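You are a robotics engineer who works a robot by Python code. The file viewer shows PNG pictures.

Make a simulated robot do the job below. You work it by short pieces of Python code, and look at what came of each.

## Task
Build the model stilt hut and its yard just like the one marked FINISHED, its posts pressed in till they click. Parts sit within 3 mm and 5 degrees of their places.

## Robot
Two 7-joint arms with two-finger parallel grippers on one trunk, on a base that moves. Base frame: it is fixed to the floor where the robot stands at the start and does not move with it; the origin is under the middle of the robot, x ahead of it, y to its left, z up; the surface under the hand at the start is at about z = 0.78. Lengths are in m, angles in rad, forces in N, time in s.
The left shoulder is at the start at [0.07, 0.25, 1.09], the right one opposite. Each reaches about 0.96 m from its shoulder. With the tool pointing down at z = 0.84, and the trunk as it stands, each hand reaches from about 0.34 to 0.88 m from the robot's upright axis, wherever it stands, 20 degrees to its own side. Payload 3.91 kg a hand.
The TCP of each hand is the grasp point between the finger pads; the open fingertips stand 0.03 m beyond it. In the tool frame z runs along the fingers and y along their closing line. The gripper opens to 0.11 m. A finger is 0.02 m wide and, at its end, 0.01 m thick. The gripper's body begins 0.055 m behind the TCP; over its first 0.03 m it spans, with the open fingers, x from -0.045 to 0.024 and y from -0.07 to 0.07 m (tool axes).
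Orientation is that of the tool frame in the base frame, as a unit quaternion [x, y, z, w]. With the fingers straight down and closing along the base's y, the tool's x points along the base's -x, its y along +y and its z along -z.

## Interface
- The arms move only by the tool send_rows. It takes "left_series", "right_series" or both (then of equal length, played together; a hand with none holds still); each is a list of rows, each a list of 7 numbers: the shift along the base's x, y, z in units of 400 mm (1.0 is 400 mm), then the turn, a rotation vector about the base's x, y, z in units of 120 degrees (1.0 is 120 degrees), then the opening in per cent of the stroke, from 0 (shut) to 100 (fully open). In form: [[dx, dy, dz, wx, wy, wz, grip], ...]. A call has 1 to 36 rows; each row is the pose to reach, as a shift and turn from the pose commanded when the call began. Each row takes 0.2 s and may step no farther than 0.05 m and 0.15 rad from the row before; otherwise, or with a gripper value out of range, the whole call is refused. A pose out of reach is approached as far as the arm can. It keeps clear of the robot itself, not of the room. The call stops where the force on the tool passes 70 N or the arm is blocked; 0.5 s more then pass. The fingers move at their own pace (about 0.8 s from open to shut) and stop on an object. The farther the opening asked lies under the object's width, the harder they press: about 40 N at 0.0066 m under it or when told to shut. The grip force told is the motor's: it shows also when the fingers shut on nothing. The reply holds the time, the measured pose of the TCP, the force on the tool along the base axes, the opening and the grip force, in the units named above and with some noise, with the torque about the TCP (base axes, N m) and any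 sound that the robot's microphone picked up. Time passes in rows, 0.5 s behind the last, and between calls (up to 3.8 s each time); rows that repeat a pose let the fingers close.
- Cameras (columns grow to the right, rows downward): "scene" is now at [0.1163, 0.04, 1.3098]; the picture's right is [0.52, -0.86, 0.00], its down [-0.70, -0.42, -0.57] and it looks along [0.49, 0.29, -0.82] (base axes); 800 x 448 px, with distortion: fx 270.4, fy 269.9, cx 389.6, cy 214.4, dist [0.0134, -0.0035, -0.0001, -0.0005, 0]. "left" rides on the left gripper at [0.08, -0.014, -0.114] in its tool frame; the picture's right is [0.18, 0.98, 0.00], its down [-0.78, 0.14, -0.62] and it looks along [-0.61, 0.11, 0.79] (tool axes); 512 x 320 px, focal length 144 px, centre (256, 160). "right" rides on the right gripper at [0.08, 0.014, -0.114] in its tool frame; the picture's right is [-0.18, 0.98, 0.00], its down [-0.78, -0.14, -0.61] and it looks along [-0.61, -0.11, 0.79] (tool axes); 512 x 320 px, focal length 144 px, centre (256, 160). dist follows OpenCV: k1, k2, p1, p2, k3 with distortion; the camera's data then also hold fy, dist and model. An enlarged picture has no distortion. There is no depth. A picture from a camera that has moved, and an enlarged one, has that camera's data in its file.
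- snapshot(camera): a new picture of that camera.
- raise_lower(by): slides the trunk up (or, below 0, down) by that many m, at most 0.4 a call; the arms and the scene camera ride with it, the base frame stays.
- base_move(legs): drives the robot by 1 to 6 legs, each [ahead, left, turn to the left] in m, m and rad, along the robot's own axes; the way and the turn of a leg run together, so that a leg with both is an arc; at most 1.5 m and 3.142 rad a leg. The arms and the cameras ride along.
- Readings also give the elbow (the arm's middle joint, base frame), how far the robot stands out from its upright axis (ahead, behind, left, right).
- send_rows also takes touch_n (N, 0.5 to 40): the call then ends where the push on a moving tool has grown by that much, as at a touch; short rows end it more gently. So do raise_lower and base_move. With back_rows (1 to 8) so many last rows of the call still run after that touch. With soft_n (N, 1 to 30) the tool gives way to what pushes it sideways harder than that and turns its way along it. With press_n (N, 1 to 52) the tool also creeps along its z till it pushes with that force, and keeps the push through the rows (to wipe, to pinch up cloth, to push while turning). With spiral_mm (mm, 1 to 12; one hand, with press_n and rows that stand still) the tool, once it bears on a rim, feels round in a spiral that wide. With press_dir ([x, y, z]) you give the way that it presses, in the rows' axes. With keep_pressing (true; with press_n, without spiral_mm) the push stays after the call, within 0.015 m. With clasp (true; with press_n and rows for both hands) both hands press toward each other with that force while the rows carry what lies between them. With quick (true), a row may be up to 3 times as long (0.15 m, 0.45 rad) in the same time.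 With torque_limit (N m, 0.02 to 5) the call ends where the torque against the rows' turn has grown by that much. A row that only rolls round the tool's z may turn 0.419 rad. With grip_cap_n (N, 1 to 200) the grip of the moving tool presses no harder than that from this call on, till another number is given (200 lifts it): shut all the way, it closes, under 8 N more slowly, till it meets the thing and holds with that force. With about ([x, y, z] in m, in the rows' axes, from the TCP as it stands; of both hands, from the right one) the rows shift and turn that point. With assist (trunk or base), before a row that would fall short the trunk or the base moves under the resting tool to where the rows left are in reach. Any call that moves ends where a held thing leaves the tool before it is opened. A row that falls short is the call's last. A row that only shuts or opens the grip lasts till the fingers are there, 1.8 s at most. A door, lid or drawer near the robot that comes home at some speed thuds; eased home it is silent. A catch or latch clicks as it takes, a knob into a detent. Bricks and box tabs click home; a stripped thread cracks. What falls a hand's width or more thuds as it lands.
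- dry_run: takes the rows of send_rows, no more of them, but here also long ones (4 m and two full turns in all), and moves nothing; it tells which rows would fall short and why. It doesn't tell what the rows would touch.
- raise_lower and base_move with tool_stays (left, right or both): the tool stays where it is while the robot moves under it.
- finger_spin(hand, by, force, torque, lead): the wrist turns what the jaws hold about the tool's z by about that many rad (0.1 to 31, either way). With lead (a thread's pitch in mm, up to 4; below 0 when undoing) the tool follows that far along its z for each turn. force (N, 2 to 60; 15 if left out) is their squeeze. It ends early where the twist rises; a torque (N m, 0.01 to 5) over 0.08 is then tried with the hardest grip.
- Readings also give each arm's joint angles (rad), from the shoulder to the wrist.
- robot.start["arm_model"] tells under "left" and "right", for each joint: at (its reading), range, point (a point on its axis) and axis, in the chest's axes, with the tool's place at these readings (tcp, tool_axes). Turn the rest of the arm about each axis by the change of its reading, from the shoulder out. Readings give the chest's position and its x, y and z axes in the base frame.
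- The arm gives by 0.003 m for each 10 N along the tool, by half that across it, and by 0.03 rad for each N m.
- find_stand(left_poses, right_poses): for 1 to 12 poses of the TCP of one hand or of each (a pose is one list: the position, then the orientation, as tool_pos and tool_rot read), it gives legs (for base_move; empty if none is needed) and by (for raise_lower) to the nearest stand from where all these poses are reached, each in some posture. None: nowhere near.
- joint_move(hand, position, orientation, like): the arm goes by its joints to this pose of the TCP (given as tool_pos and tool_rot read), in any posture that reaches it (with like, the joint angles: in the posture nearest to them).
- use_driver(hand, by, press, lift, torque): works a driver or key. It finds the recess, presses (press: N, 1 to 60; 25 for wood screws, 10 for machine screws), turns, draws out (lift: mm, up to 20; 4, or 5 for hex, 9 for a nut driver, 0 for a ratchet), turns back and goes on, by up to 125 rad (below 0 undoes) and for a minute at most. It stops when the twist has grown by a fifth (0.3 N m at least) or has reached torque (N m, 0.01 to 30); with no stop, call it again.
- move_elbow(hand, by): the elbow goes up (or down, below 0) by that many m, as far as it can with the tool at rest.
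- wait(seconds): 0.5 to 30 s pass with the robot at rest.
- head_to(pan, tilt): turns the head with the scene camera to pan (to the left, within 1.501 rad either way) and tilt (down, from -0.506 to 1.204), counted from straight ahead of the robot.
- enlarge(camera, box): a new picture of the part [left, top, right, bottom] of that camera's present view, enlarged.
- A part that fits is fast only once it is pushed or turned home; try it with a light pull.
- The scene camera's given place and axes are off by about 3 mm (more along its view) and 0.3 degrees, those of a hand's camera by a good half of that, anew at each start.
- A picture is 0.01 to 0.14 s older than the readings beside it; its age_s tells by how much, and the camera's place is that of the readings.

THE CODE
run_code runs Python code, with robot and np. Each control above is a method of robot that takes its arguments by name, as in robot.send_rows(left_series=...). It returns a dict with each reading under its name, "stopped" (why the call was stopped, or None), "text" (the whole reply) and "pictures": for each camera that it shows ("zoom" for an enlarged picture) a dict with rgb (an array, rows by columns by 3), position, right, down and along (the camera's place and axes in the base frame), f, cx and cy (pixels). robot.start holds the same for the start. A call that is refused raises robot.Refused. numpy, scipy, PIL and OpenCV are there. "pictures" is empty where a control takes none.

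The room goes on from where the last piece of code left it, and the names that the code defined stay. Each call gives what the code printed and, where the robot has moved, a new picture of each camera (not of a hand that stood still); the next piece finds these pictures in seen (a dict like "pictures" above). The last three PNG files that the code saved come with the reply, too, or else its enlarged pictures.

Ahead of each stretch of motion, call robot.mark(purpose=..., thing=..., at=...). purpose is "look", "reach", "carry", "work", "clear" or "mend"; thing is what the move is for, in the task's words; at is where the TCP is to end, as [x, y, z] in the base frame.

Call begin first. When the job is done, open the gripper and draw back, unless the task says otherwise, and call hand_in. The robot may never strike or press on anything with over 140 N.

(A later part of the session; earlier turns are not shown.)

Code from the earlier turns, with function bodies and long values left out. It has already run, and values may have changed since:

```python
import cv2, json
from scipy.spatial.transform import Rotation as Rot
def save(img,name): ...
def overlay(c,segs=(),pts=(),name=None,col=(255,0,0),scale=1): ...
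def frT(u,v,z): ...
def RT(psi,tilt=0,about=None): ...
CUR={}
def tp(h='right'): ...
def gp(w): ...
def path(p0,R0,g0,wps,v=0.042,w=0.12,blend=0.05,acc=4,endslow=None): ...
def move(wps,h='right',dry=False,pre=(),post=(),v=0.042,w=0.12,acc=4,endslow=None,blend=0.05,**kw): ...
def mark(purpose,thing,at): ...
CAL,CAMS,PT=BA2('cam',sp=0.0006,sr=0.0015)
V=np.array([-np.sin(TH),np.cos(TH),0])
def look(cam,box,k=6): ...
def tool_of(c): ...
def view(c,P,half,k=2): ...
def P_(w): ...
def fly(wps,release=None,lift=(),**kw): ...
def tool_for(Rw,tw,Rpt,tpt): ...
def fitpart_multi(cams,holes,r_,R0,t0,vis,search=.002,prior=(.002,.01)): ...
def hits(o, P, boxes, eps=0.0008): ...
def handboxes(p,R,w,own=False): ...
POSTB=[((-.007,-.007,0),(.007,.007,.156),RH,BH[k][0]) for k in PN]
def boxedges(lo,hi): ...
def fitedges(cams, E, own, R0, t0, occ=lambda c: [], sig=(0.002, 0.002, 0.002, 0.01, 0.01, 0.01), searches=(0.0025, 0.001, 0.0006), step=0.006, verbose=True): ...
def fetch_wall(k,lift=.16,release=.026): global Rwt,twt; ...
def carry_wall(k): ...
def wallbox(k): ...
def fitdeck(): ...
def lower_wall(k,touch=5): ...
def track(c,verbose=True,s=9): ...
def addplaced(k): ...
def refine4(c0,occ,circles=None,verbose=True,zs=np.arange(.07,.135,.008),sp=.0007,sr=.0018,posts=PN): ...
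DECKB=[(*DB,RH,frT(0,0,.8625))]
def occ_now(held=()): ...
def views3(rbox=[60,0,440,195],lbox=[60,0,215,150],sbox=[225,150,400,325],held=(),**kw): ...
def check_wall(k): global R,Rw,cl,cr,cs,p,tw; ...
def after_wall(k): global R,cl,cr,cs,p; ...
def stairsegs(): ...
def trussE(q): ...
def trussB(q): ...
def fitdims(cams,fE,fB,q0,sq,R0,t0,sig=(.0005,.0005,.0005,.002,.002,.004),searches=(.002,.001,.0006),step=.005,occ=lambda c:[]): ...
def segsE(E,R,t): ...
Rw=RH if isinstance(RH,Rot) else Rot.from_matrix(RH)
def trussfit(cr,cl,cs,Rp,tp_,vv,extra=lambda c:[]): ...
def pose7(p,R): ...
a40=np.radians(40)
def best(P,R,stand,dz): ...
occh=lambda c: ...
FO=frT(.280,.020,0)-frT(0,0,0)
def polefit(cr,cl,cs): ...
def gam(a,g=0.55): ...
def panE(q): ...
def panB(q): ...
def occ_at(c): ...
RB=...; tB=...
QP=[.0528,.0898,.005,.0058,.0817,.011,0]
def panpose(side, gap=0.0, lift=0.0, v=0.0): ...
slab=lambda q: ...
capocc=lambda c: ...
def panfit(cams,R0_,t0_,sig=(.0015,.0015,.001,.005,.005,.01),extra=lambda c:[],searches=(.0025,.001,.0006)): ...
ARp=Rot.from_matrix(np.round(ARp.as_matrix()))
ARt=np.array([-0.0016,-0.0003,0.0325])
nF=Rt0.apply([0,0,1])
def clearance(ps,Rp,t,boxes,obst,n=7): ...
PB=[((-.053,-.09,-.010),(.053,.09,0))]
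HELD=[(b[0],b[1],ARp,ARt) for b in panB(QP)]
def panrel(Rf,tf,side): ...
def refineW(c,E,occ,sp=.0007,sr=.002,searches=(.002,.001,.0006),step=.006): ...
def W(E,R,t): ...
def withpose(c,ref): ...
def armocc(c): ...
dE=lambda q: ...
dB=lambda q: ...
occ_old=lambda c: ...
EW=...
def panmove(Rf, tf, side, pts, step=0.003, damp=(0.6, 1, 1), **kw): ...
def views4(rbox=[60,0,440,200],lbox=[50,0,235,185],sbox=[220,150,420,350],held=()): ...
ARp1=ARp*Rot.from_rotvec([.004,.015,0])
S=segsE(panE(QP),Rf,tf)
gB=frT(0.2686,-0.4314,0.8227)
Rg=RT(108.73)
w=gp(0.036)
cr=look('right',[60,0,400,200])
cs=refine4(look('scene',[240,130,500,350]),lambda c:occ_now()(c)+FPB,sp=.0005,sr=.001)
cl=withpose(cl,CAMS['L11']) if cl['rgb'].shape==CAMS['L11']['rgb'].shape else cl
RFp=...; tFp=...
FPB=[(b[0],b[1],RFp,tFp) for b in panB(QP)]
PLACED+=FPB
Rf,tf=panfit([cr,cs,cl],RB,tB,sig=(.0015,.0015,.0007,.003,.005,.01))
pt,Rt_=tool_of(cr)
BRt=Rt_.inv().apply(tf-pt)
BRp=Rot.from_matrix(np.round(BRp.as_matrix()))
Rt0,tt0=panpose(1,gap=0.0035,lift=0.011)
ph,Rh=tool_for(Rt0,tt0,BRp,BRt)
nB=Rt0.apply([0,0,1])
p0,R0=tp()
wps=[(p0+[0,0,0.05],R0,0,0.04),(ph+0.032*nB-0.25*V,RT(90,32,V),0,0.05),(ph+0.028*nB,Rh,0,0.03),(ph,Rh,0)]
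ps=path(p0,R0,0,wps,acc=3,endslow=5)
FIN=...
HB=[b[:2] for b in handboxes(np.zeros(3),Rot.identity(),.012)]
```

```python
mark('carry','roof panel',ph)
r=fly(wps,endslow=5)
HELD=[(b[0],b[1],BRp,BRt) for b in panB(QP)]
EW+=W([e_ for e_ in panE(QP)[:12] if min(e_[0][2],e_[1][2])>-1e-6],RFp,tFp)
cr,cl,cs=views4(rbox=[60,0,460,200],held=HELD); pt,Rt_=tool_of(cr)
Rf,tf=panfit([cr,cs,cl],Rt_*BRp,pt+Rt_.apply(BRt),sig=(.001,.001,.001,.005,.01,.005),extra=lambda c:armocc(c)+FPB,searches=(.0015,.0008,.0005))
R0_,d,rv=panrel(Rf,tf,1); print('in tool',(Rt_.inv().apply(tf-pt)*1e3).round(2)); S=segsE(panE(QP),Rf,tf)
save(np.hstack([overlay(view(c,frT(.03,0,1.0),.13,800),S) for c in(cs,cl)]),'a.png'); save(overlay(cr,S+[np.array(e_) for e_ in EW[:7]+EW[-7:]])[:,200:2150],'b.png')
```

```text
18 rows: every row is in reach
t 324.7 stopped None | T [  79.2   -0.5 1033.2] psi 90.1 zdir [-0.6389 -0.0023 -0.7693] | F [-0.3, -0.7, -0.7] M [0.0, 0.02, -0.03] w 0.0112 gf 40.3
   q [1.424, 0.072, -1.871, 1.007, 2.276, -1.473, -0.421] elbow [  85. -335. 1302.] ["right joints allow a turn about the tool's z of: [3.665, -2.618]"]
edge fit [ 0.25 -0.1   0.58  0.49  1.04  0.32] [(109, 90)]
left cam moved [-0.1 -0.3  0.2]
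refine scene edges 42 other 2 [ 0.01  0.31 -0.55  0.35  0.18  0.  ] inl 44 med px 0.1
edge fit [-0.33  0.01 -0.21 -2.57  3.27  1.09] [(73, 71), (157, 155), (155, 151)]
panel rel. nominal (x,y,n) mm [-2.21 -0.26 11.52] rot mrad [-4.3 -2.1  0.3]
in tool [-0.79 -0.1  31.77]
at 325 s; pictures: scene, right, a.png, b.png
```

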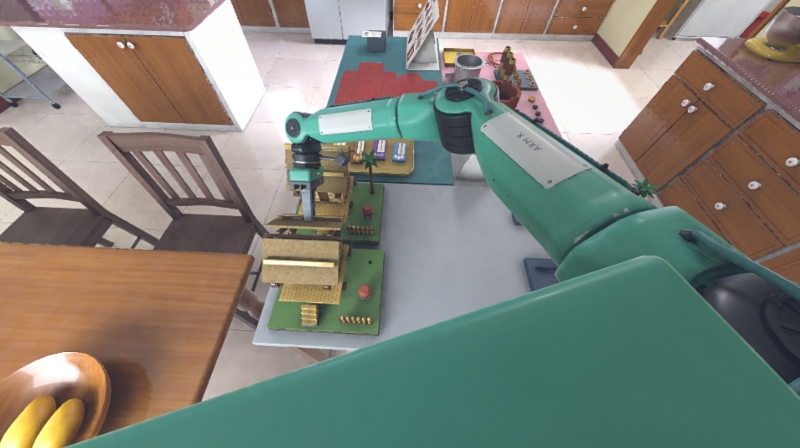

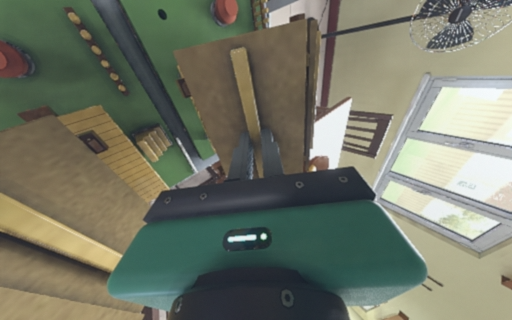

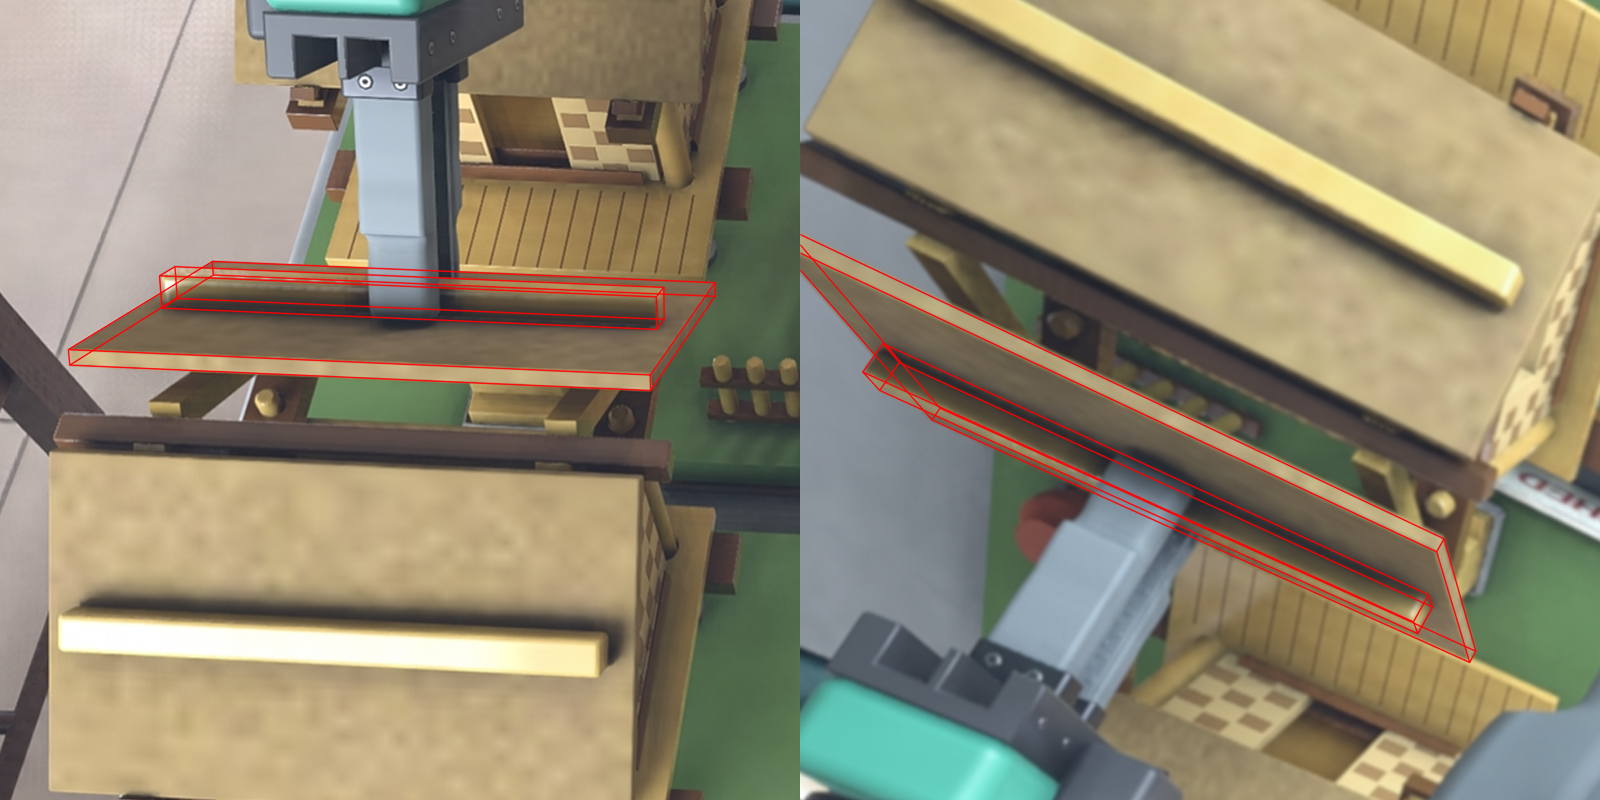

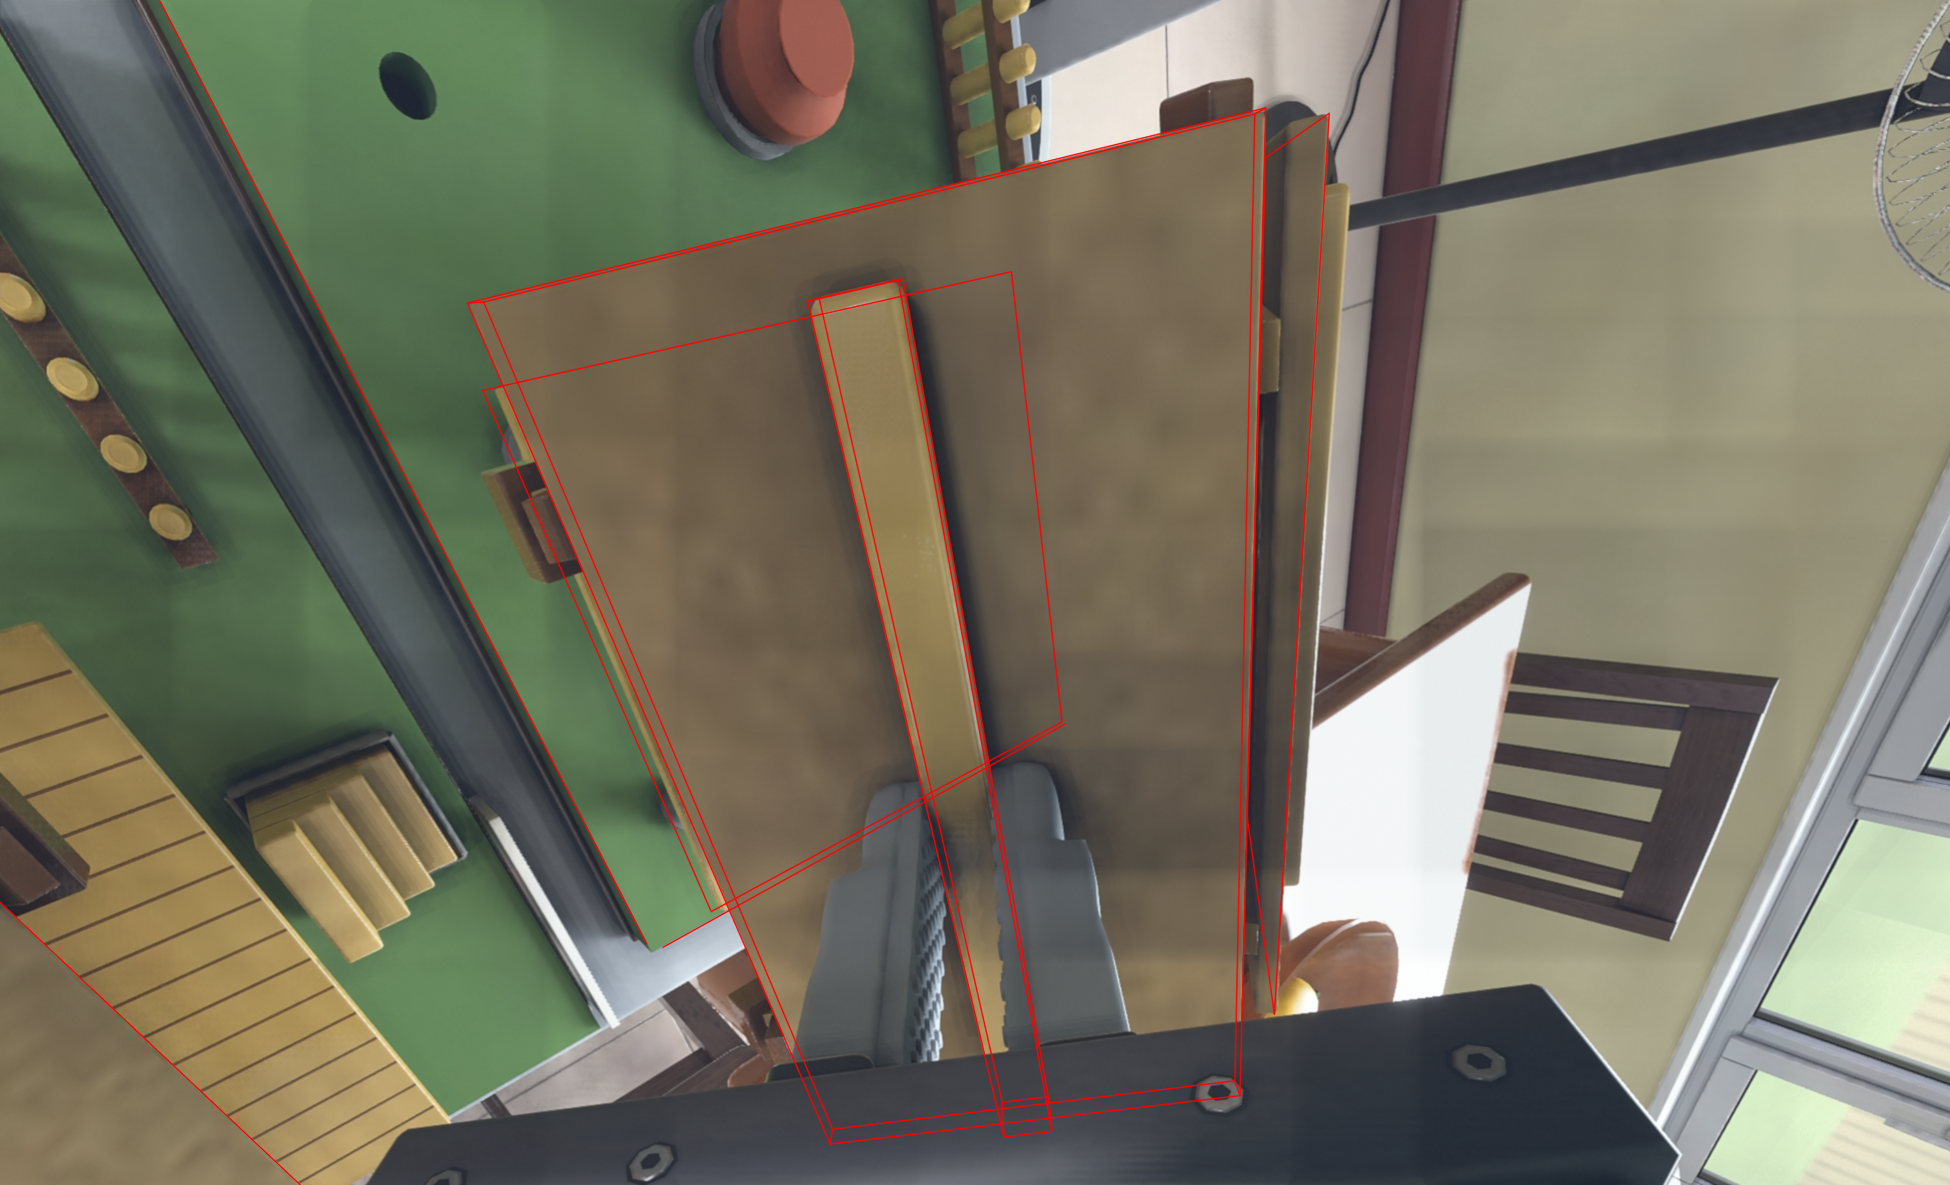

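```python
EW=EW[:3]+EW[7:]
r=panmove(Rf,tf,1,[(.0023,0,.0075),(.002,0,.0022),(-.001,0,-.002)],touch_n=4)
cr,cl,cs=views4(rbox=[60,0,460,200],held=HELD); pt,Rt_=tool_of(cr)
Rf,tf=panfit([cr,cs,cl],Rt_*BRp,pt+Rt_.apply(BRt),sig=(.001,.001,.001,.005,.01,.005),extra=lambda c:armocc(c)+FPB,searches=(.0015,.0008,.0005))
R0_,d,rv=panrel(Rf,tf,1); print('in tool',(Rt_.inv().apply(tf-pt)*1e3).round(2)); S=segsE(panE(QP),Rf,tf)
save(np.hstack([overlay(view(c,frT(.03,0,1.0),.13,800),S) for c in(cs,cl)]),'a.png'); save(overlay(cr,S)[:,400:1700],'b.png')
```

```text
t 326.5 stopped stopped in row 6 (right hand): the force on the tool changed by as much as was asked; the commanded pose now lies on the row's line, as far along as the tool got | T [  73.7    0.  1024.8] psi 89.91 zdir [-0.6419  0.0003 -0.7668] | F [0.2, 0.0, -0.2] M [0.03, -0.02, 0.0] w 0.0112 gf 39.6
   q [1.407, 0.068, -1.866, 1.012, 2.265, -1.461, -0.414] elbow [  84. -334. 1298.] ["right joints allow a turn about the tool's z of: [3.665, -2.618]", "stopped in row 6 (right hand): the force on the tool changed by as much as was asked; the commanded pose now lies on the row's line, as far along as the tool got"]
edge fit [ 0.21  0.16  0.6   1.01 -0.43  0.12] [(96, 71)]
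left cam moved [-0.   0.1  0. ]
refine scene edges 42 other 2 [ 0.01  0.35 -0.67  0.41  0.16 -0.05] inl 44 med px 0.15
edge fit [-0.25  0.08 -0.12 -2.6  -1.08  0.51] [(74, 71), (157, 154), (155, 150)]
panel rel. nominal (x,y,n) mm [-1.03  0.63  0.63] rot mrad [-2.4 -1.8 -2.3]
in tool [-0.86 -0.17 31.68]
at 327 s; pictures: scene, right, a.png, b.png
```

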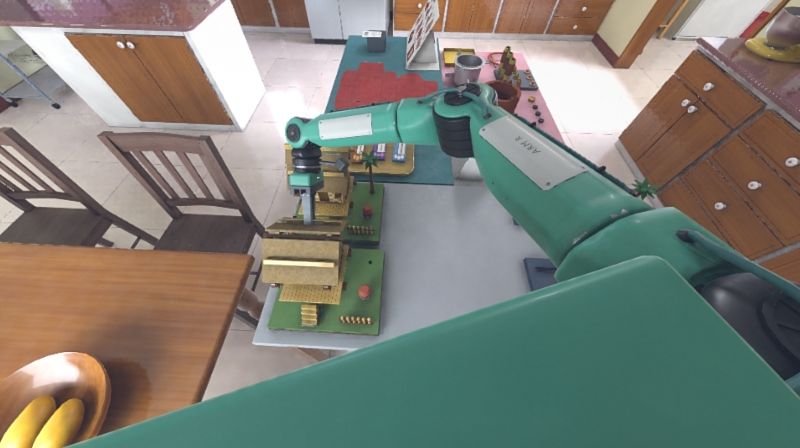

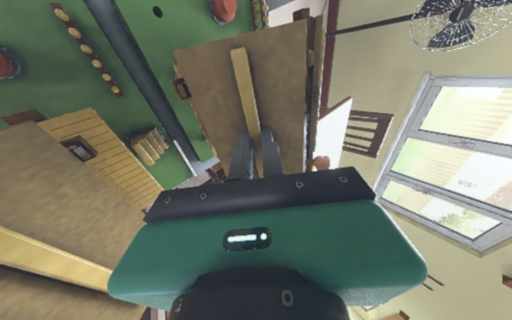

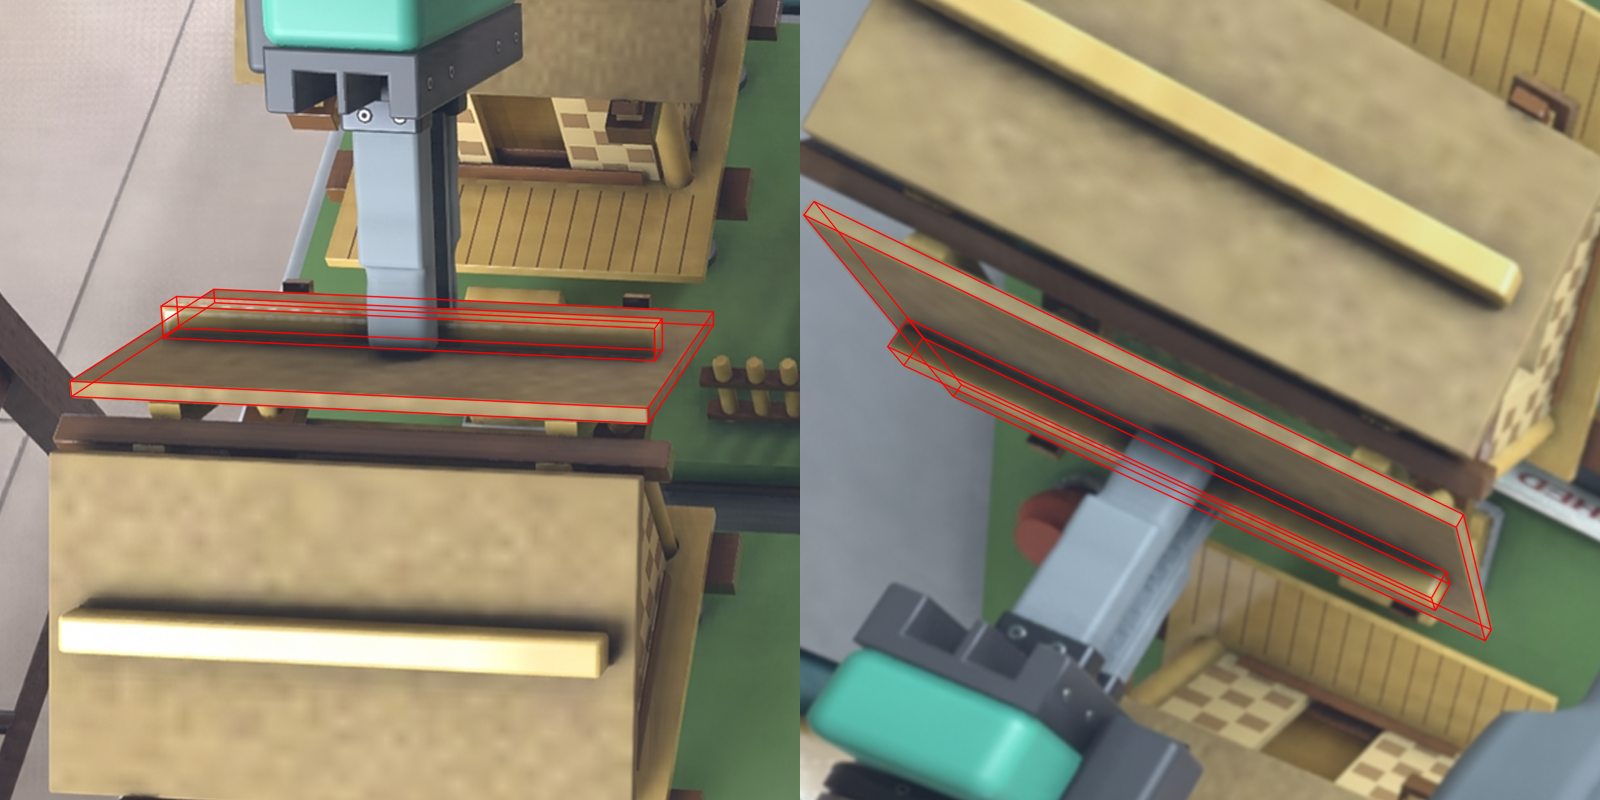

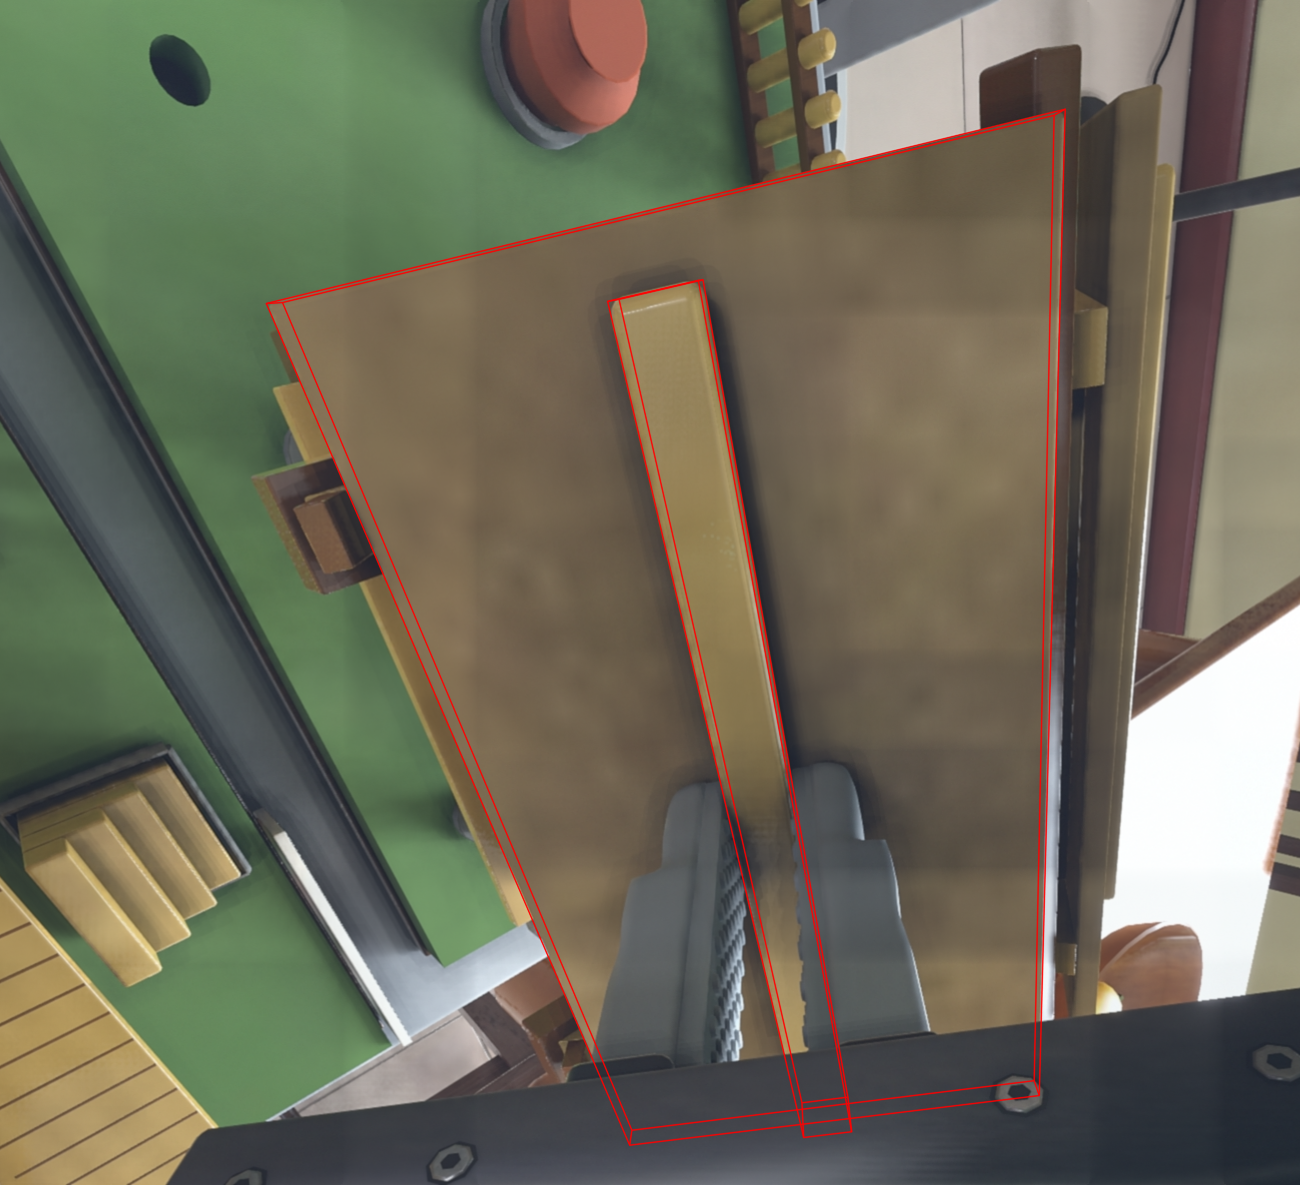

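```python
RBp,tBp=Rf,tf-0.0005*nB; BPB=[(b[0],b[1],RBp,tBp) for b in panB(QP)]
def capE(q):
    Wf,L,t,bx,b1,Lb,a=q; E=[]
    for s in(-1,1):
        d=np.array([s*np.cos(a),0,-np.sin(a)]); n=np.array([s*np.sin(a),0,np.cos(a)]); y=np.array([0,L,0])
        E+=[(d*Wf-y,d*Wf+y),(d*Wf-n*t-y,d*Wf-n*t+y)]
        for k in(-1,1): E+=[(d*.010+k*y,d*Wf+k*y),(d*.010-n*t+k*y,d*Wf-n*t+k*y)]
        zb=-bx*np.tan(a)
        E+=[(np.array([s*bx,-Lb,b1]),np.array([s*bx,Lb,b1])),(np.array([s*bx,-Lb,zb]),np.array([s*bx,Lb,zb]))]
        E+=[(np.array([-bx,s*Lb,b1]),np.array([bx,s*Lb,b1]))]+[(np.array([k*bx,s*Lb,zb]),np.array([k*bx,s*Lb,b1])) for k in(-1,1)]
    return E
def capB(q):
    Wf,L,t,bx,b1,Lb,a=q
    return [((0,-L,-t),(Wf,L,0),Rot.from_euler('z',0 if s>0 else np.pi)*Rot.from_euler('y',a),np.zeros(3)) for s in(1,-1)]+[((-bx,-Lb,-.004),(bx,Lb,b1),Rot.identity(),np.zeros(3))]
qc=[.047,.092,.003,.005,.011,.092,a40]
t0_=frT(.156,-.889,.8125)
ks=['S6','R6','S2','R1','R2','R8']
ims=[]
for k in ks:
    a=overlay(view(CAMS[k],t0_,.12,600),segsE(capE(qc),Rw,t0_)); cv2.putText(a,k,(10,30),0,1,(255,255,255),2); ims.append(a)
save(np.vstack([np.hstack(ims[:3]),np.hstack(ims[3:])]),'a.png')
t1_=frT(0,0,1.047)+FO; ims=[]
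for k in ['S4','S2','R10','L2','L0','S12']:
    a=overlay(view(CAMS[k],t1_,.11,600),segsE(capE(qc),Rw,t1_)); cv2.putText(a,k,(10,30),0,1,(255,255,255),2); ims.append(a)
save(np.vstack([np.hstack(ims[:3]),np.hstack(ims[3:])]),'b.png')
```

```text
at 327 s; pictures: a.png, b.png
```

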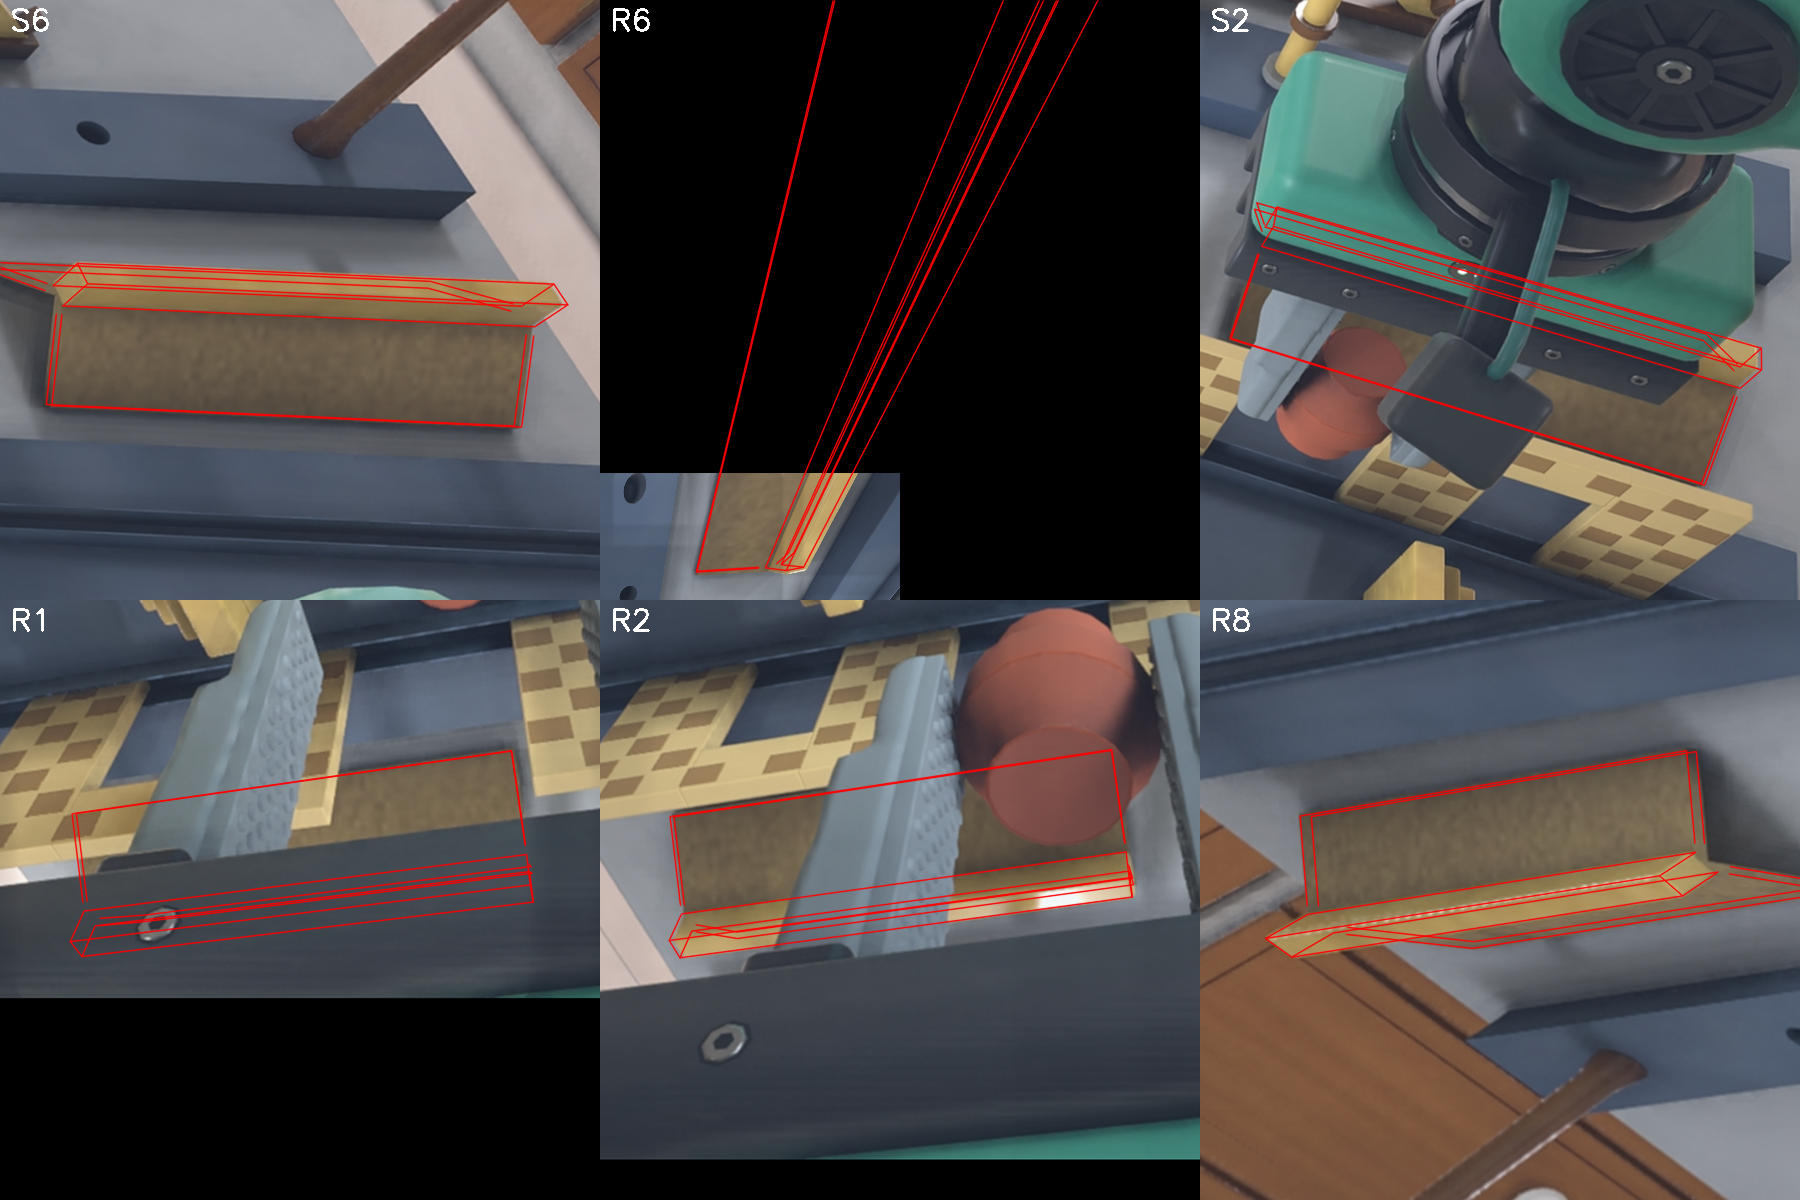

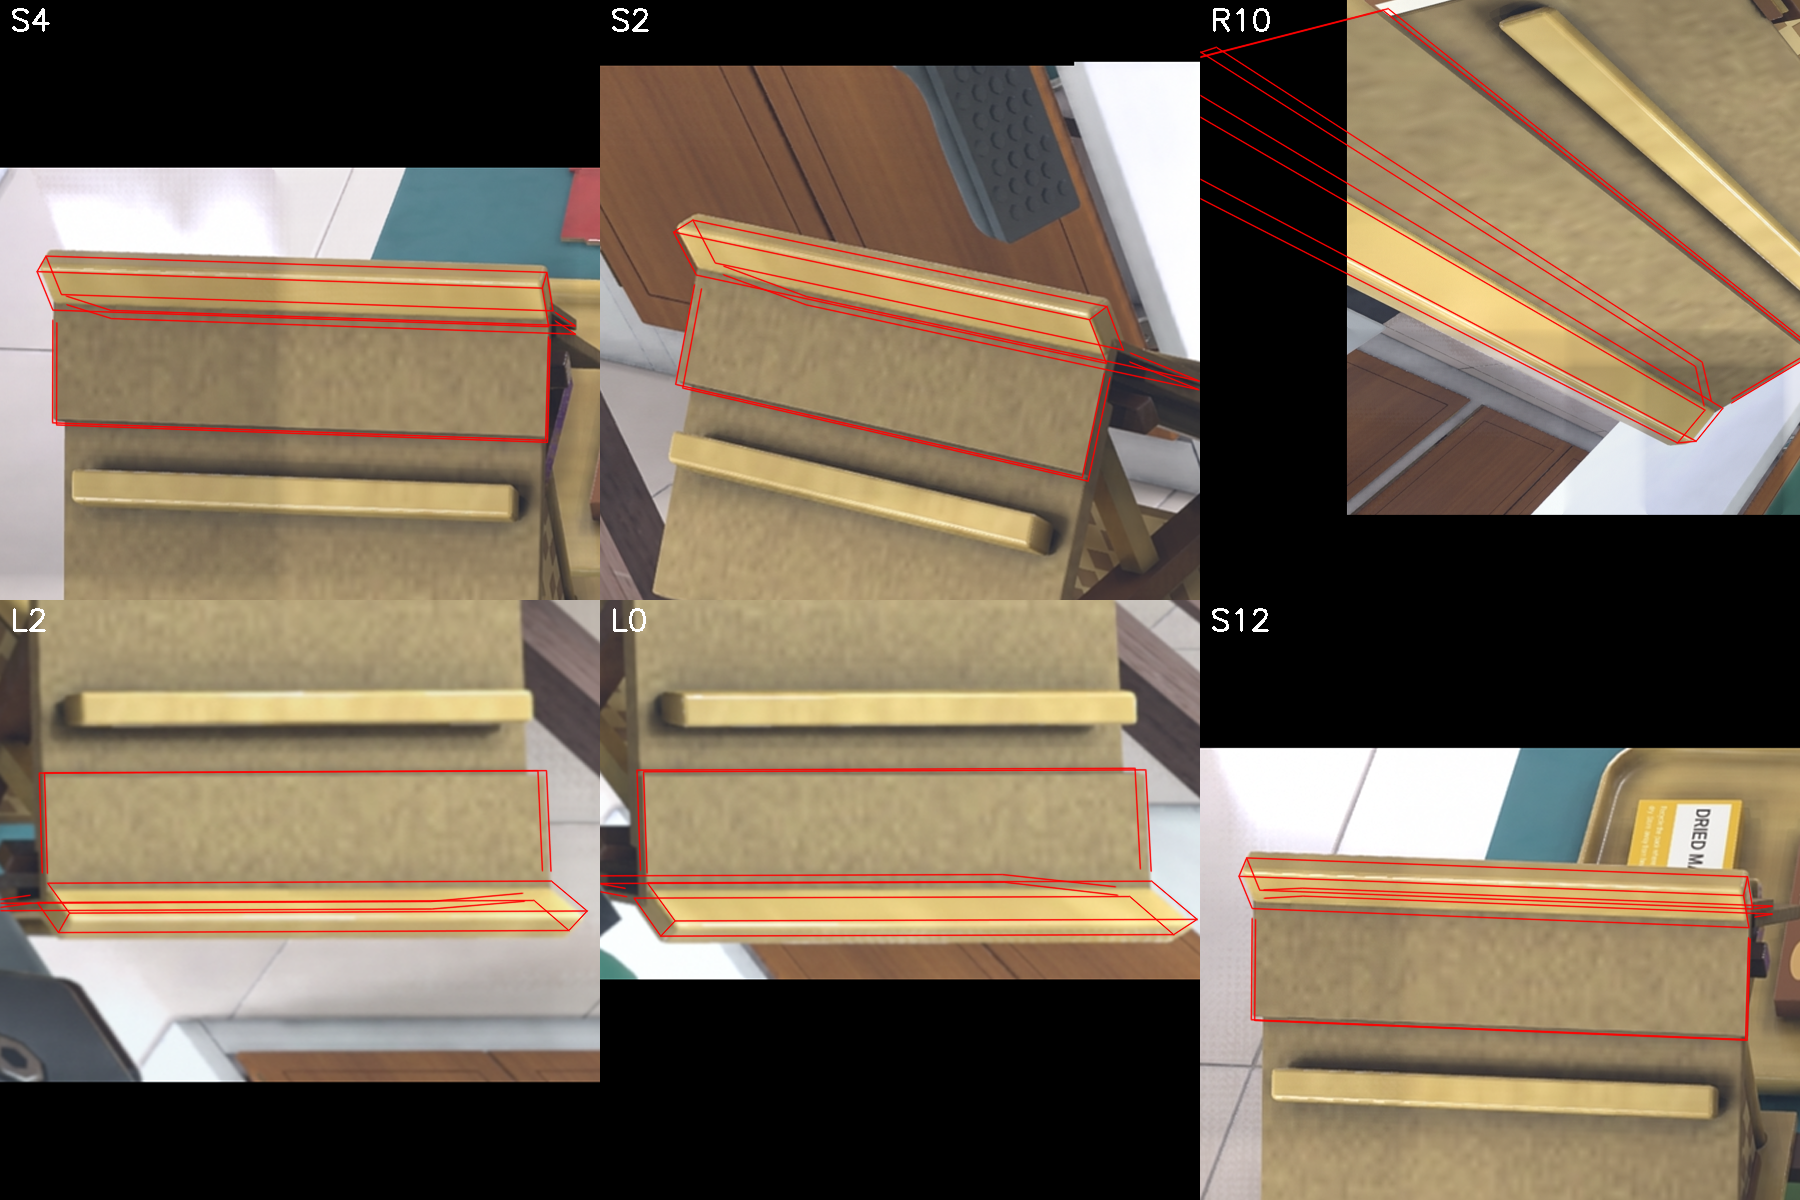

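```python
def occ_w(w):
    def f(c):
        p,R=c['tool']['right']; return handboxes(p,R,w,c['cam']=='right')
    return f
RC1,tC1,qc1=fitdims([CAMS[k] for k in ['S4','S6','S2','R10','L2','L0','S12','L4']],capE,capB,qc,[1e-3,5e-4,2e-4,5e-4,1e-3,5e-4,1e-3],Rw,t1_+[0,0,.001],sig=(.001,.001,.002,.002,.002,.002),searches=(.002,.001,.0006),occ=occ_at)
print('finished cap',P_(tC1-FO))
RC0,tC0,qc0=fitdims([CAMS[k] for k in ['S6','R6','R8','R7']],capE,capB,qc1,[3e-4,3e-4,1e-4,2e-4,3e-4,3e-4,1e-4],Rw,t0_,sig=(.001,.001,.001,.001,.001,.01),searches=(.002,.001,.0006),occ=occ_at)
print('loose cap',P_(tC0),(Rw.inv()*RC0).as_euler('ZYX',degrees=True))
ims=[overlay(view(CAMS[k],tC0,.12,600),segsE(capE(qc0),RC0,tC0)) for k in('S6','R8')]+[overlay(view(CAMS['R6'],tC0+.08*V,.04,600),segsE(capE(qc0),RC0,tC0))]
ims2=[overlay(view(CAMS[k],tC1-.06*V,.05,600),segsE(capE(qc1),RC1,tC1)) for k in('S2','L0','S4')]
save(np.vstack([np.hstack(ims),np.hstack(ims2)]),'a.png')
# palms
PF=frT(.325,-.125,.965); PL=frT(.252,-.950,.96)
ims=[view(CAMS[k],PF,.05,450)['rgb'] for k in('S4','S2','L2','L4')]
ims2=[view(CAMS[k],PL,.05,450)['rgb'] for k in('S0','S2','R8','S3')]
save(np.vstack([np.hstack(ims),np.hstack(ims2)]),'b.png')
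```

```text
fit [ 1.4  -0.4   1.67  0.85 -5.45  2.07] dims [ 48.32  91.75   0.06   5.2   10.08  91.24 717.87] [(304, 295), (299, 283), (267, 252), (158, 112), (227, 196), (257, 214), (234, 233), (214, 179)]
finished cap (np.float64(1.4), np.float64(-0.4), np.float64(1049.7))
fit [-0.78  2.5   3.01 -0.22 -5.49  0.69] dims [ 48.81  91.8    0.06   5.51   9.36  90.62 717.87] [(246, 228), (66, 64), (308, 302), (165, 157)]
loose cap (np.float64(155.2), np.float64(-886.5), np.float64(815.5)) [ 0.0393 -0.3143 -0.013 ]
at 327 s; pictures: a.png, b.png
```

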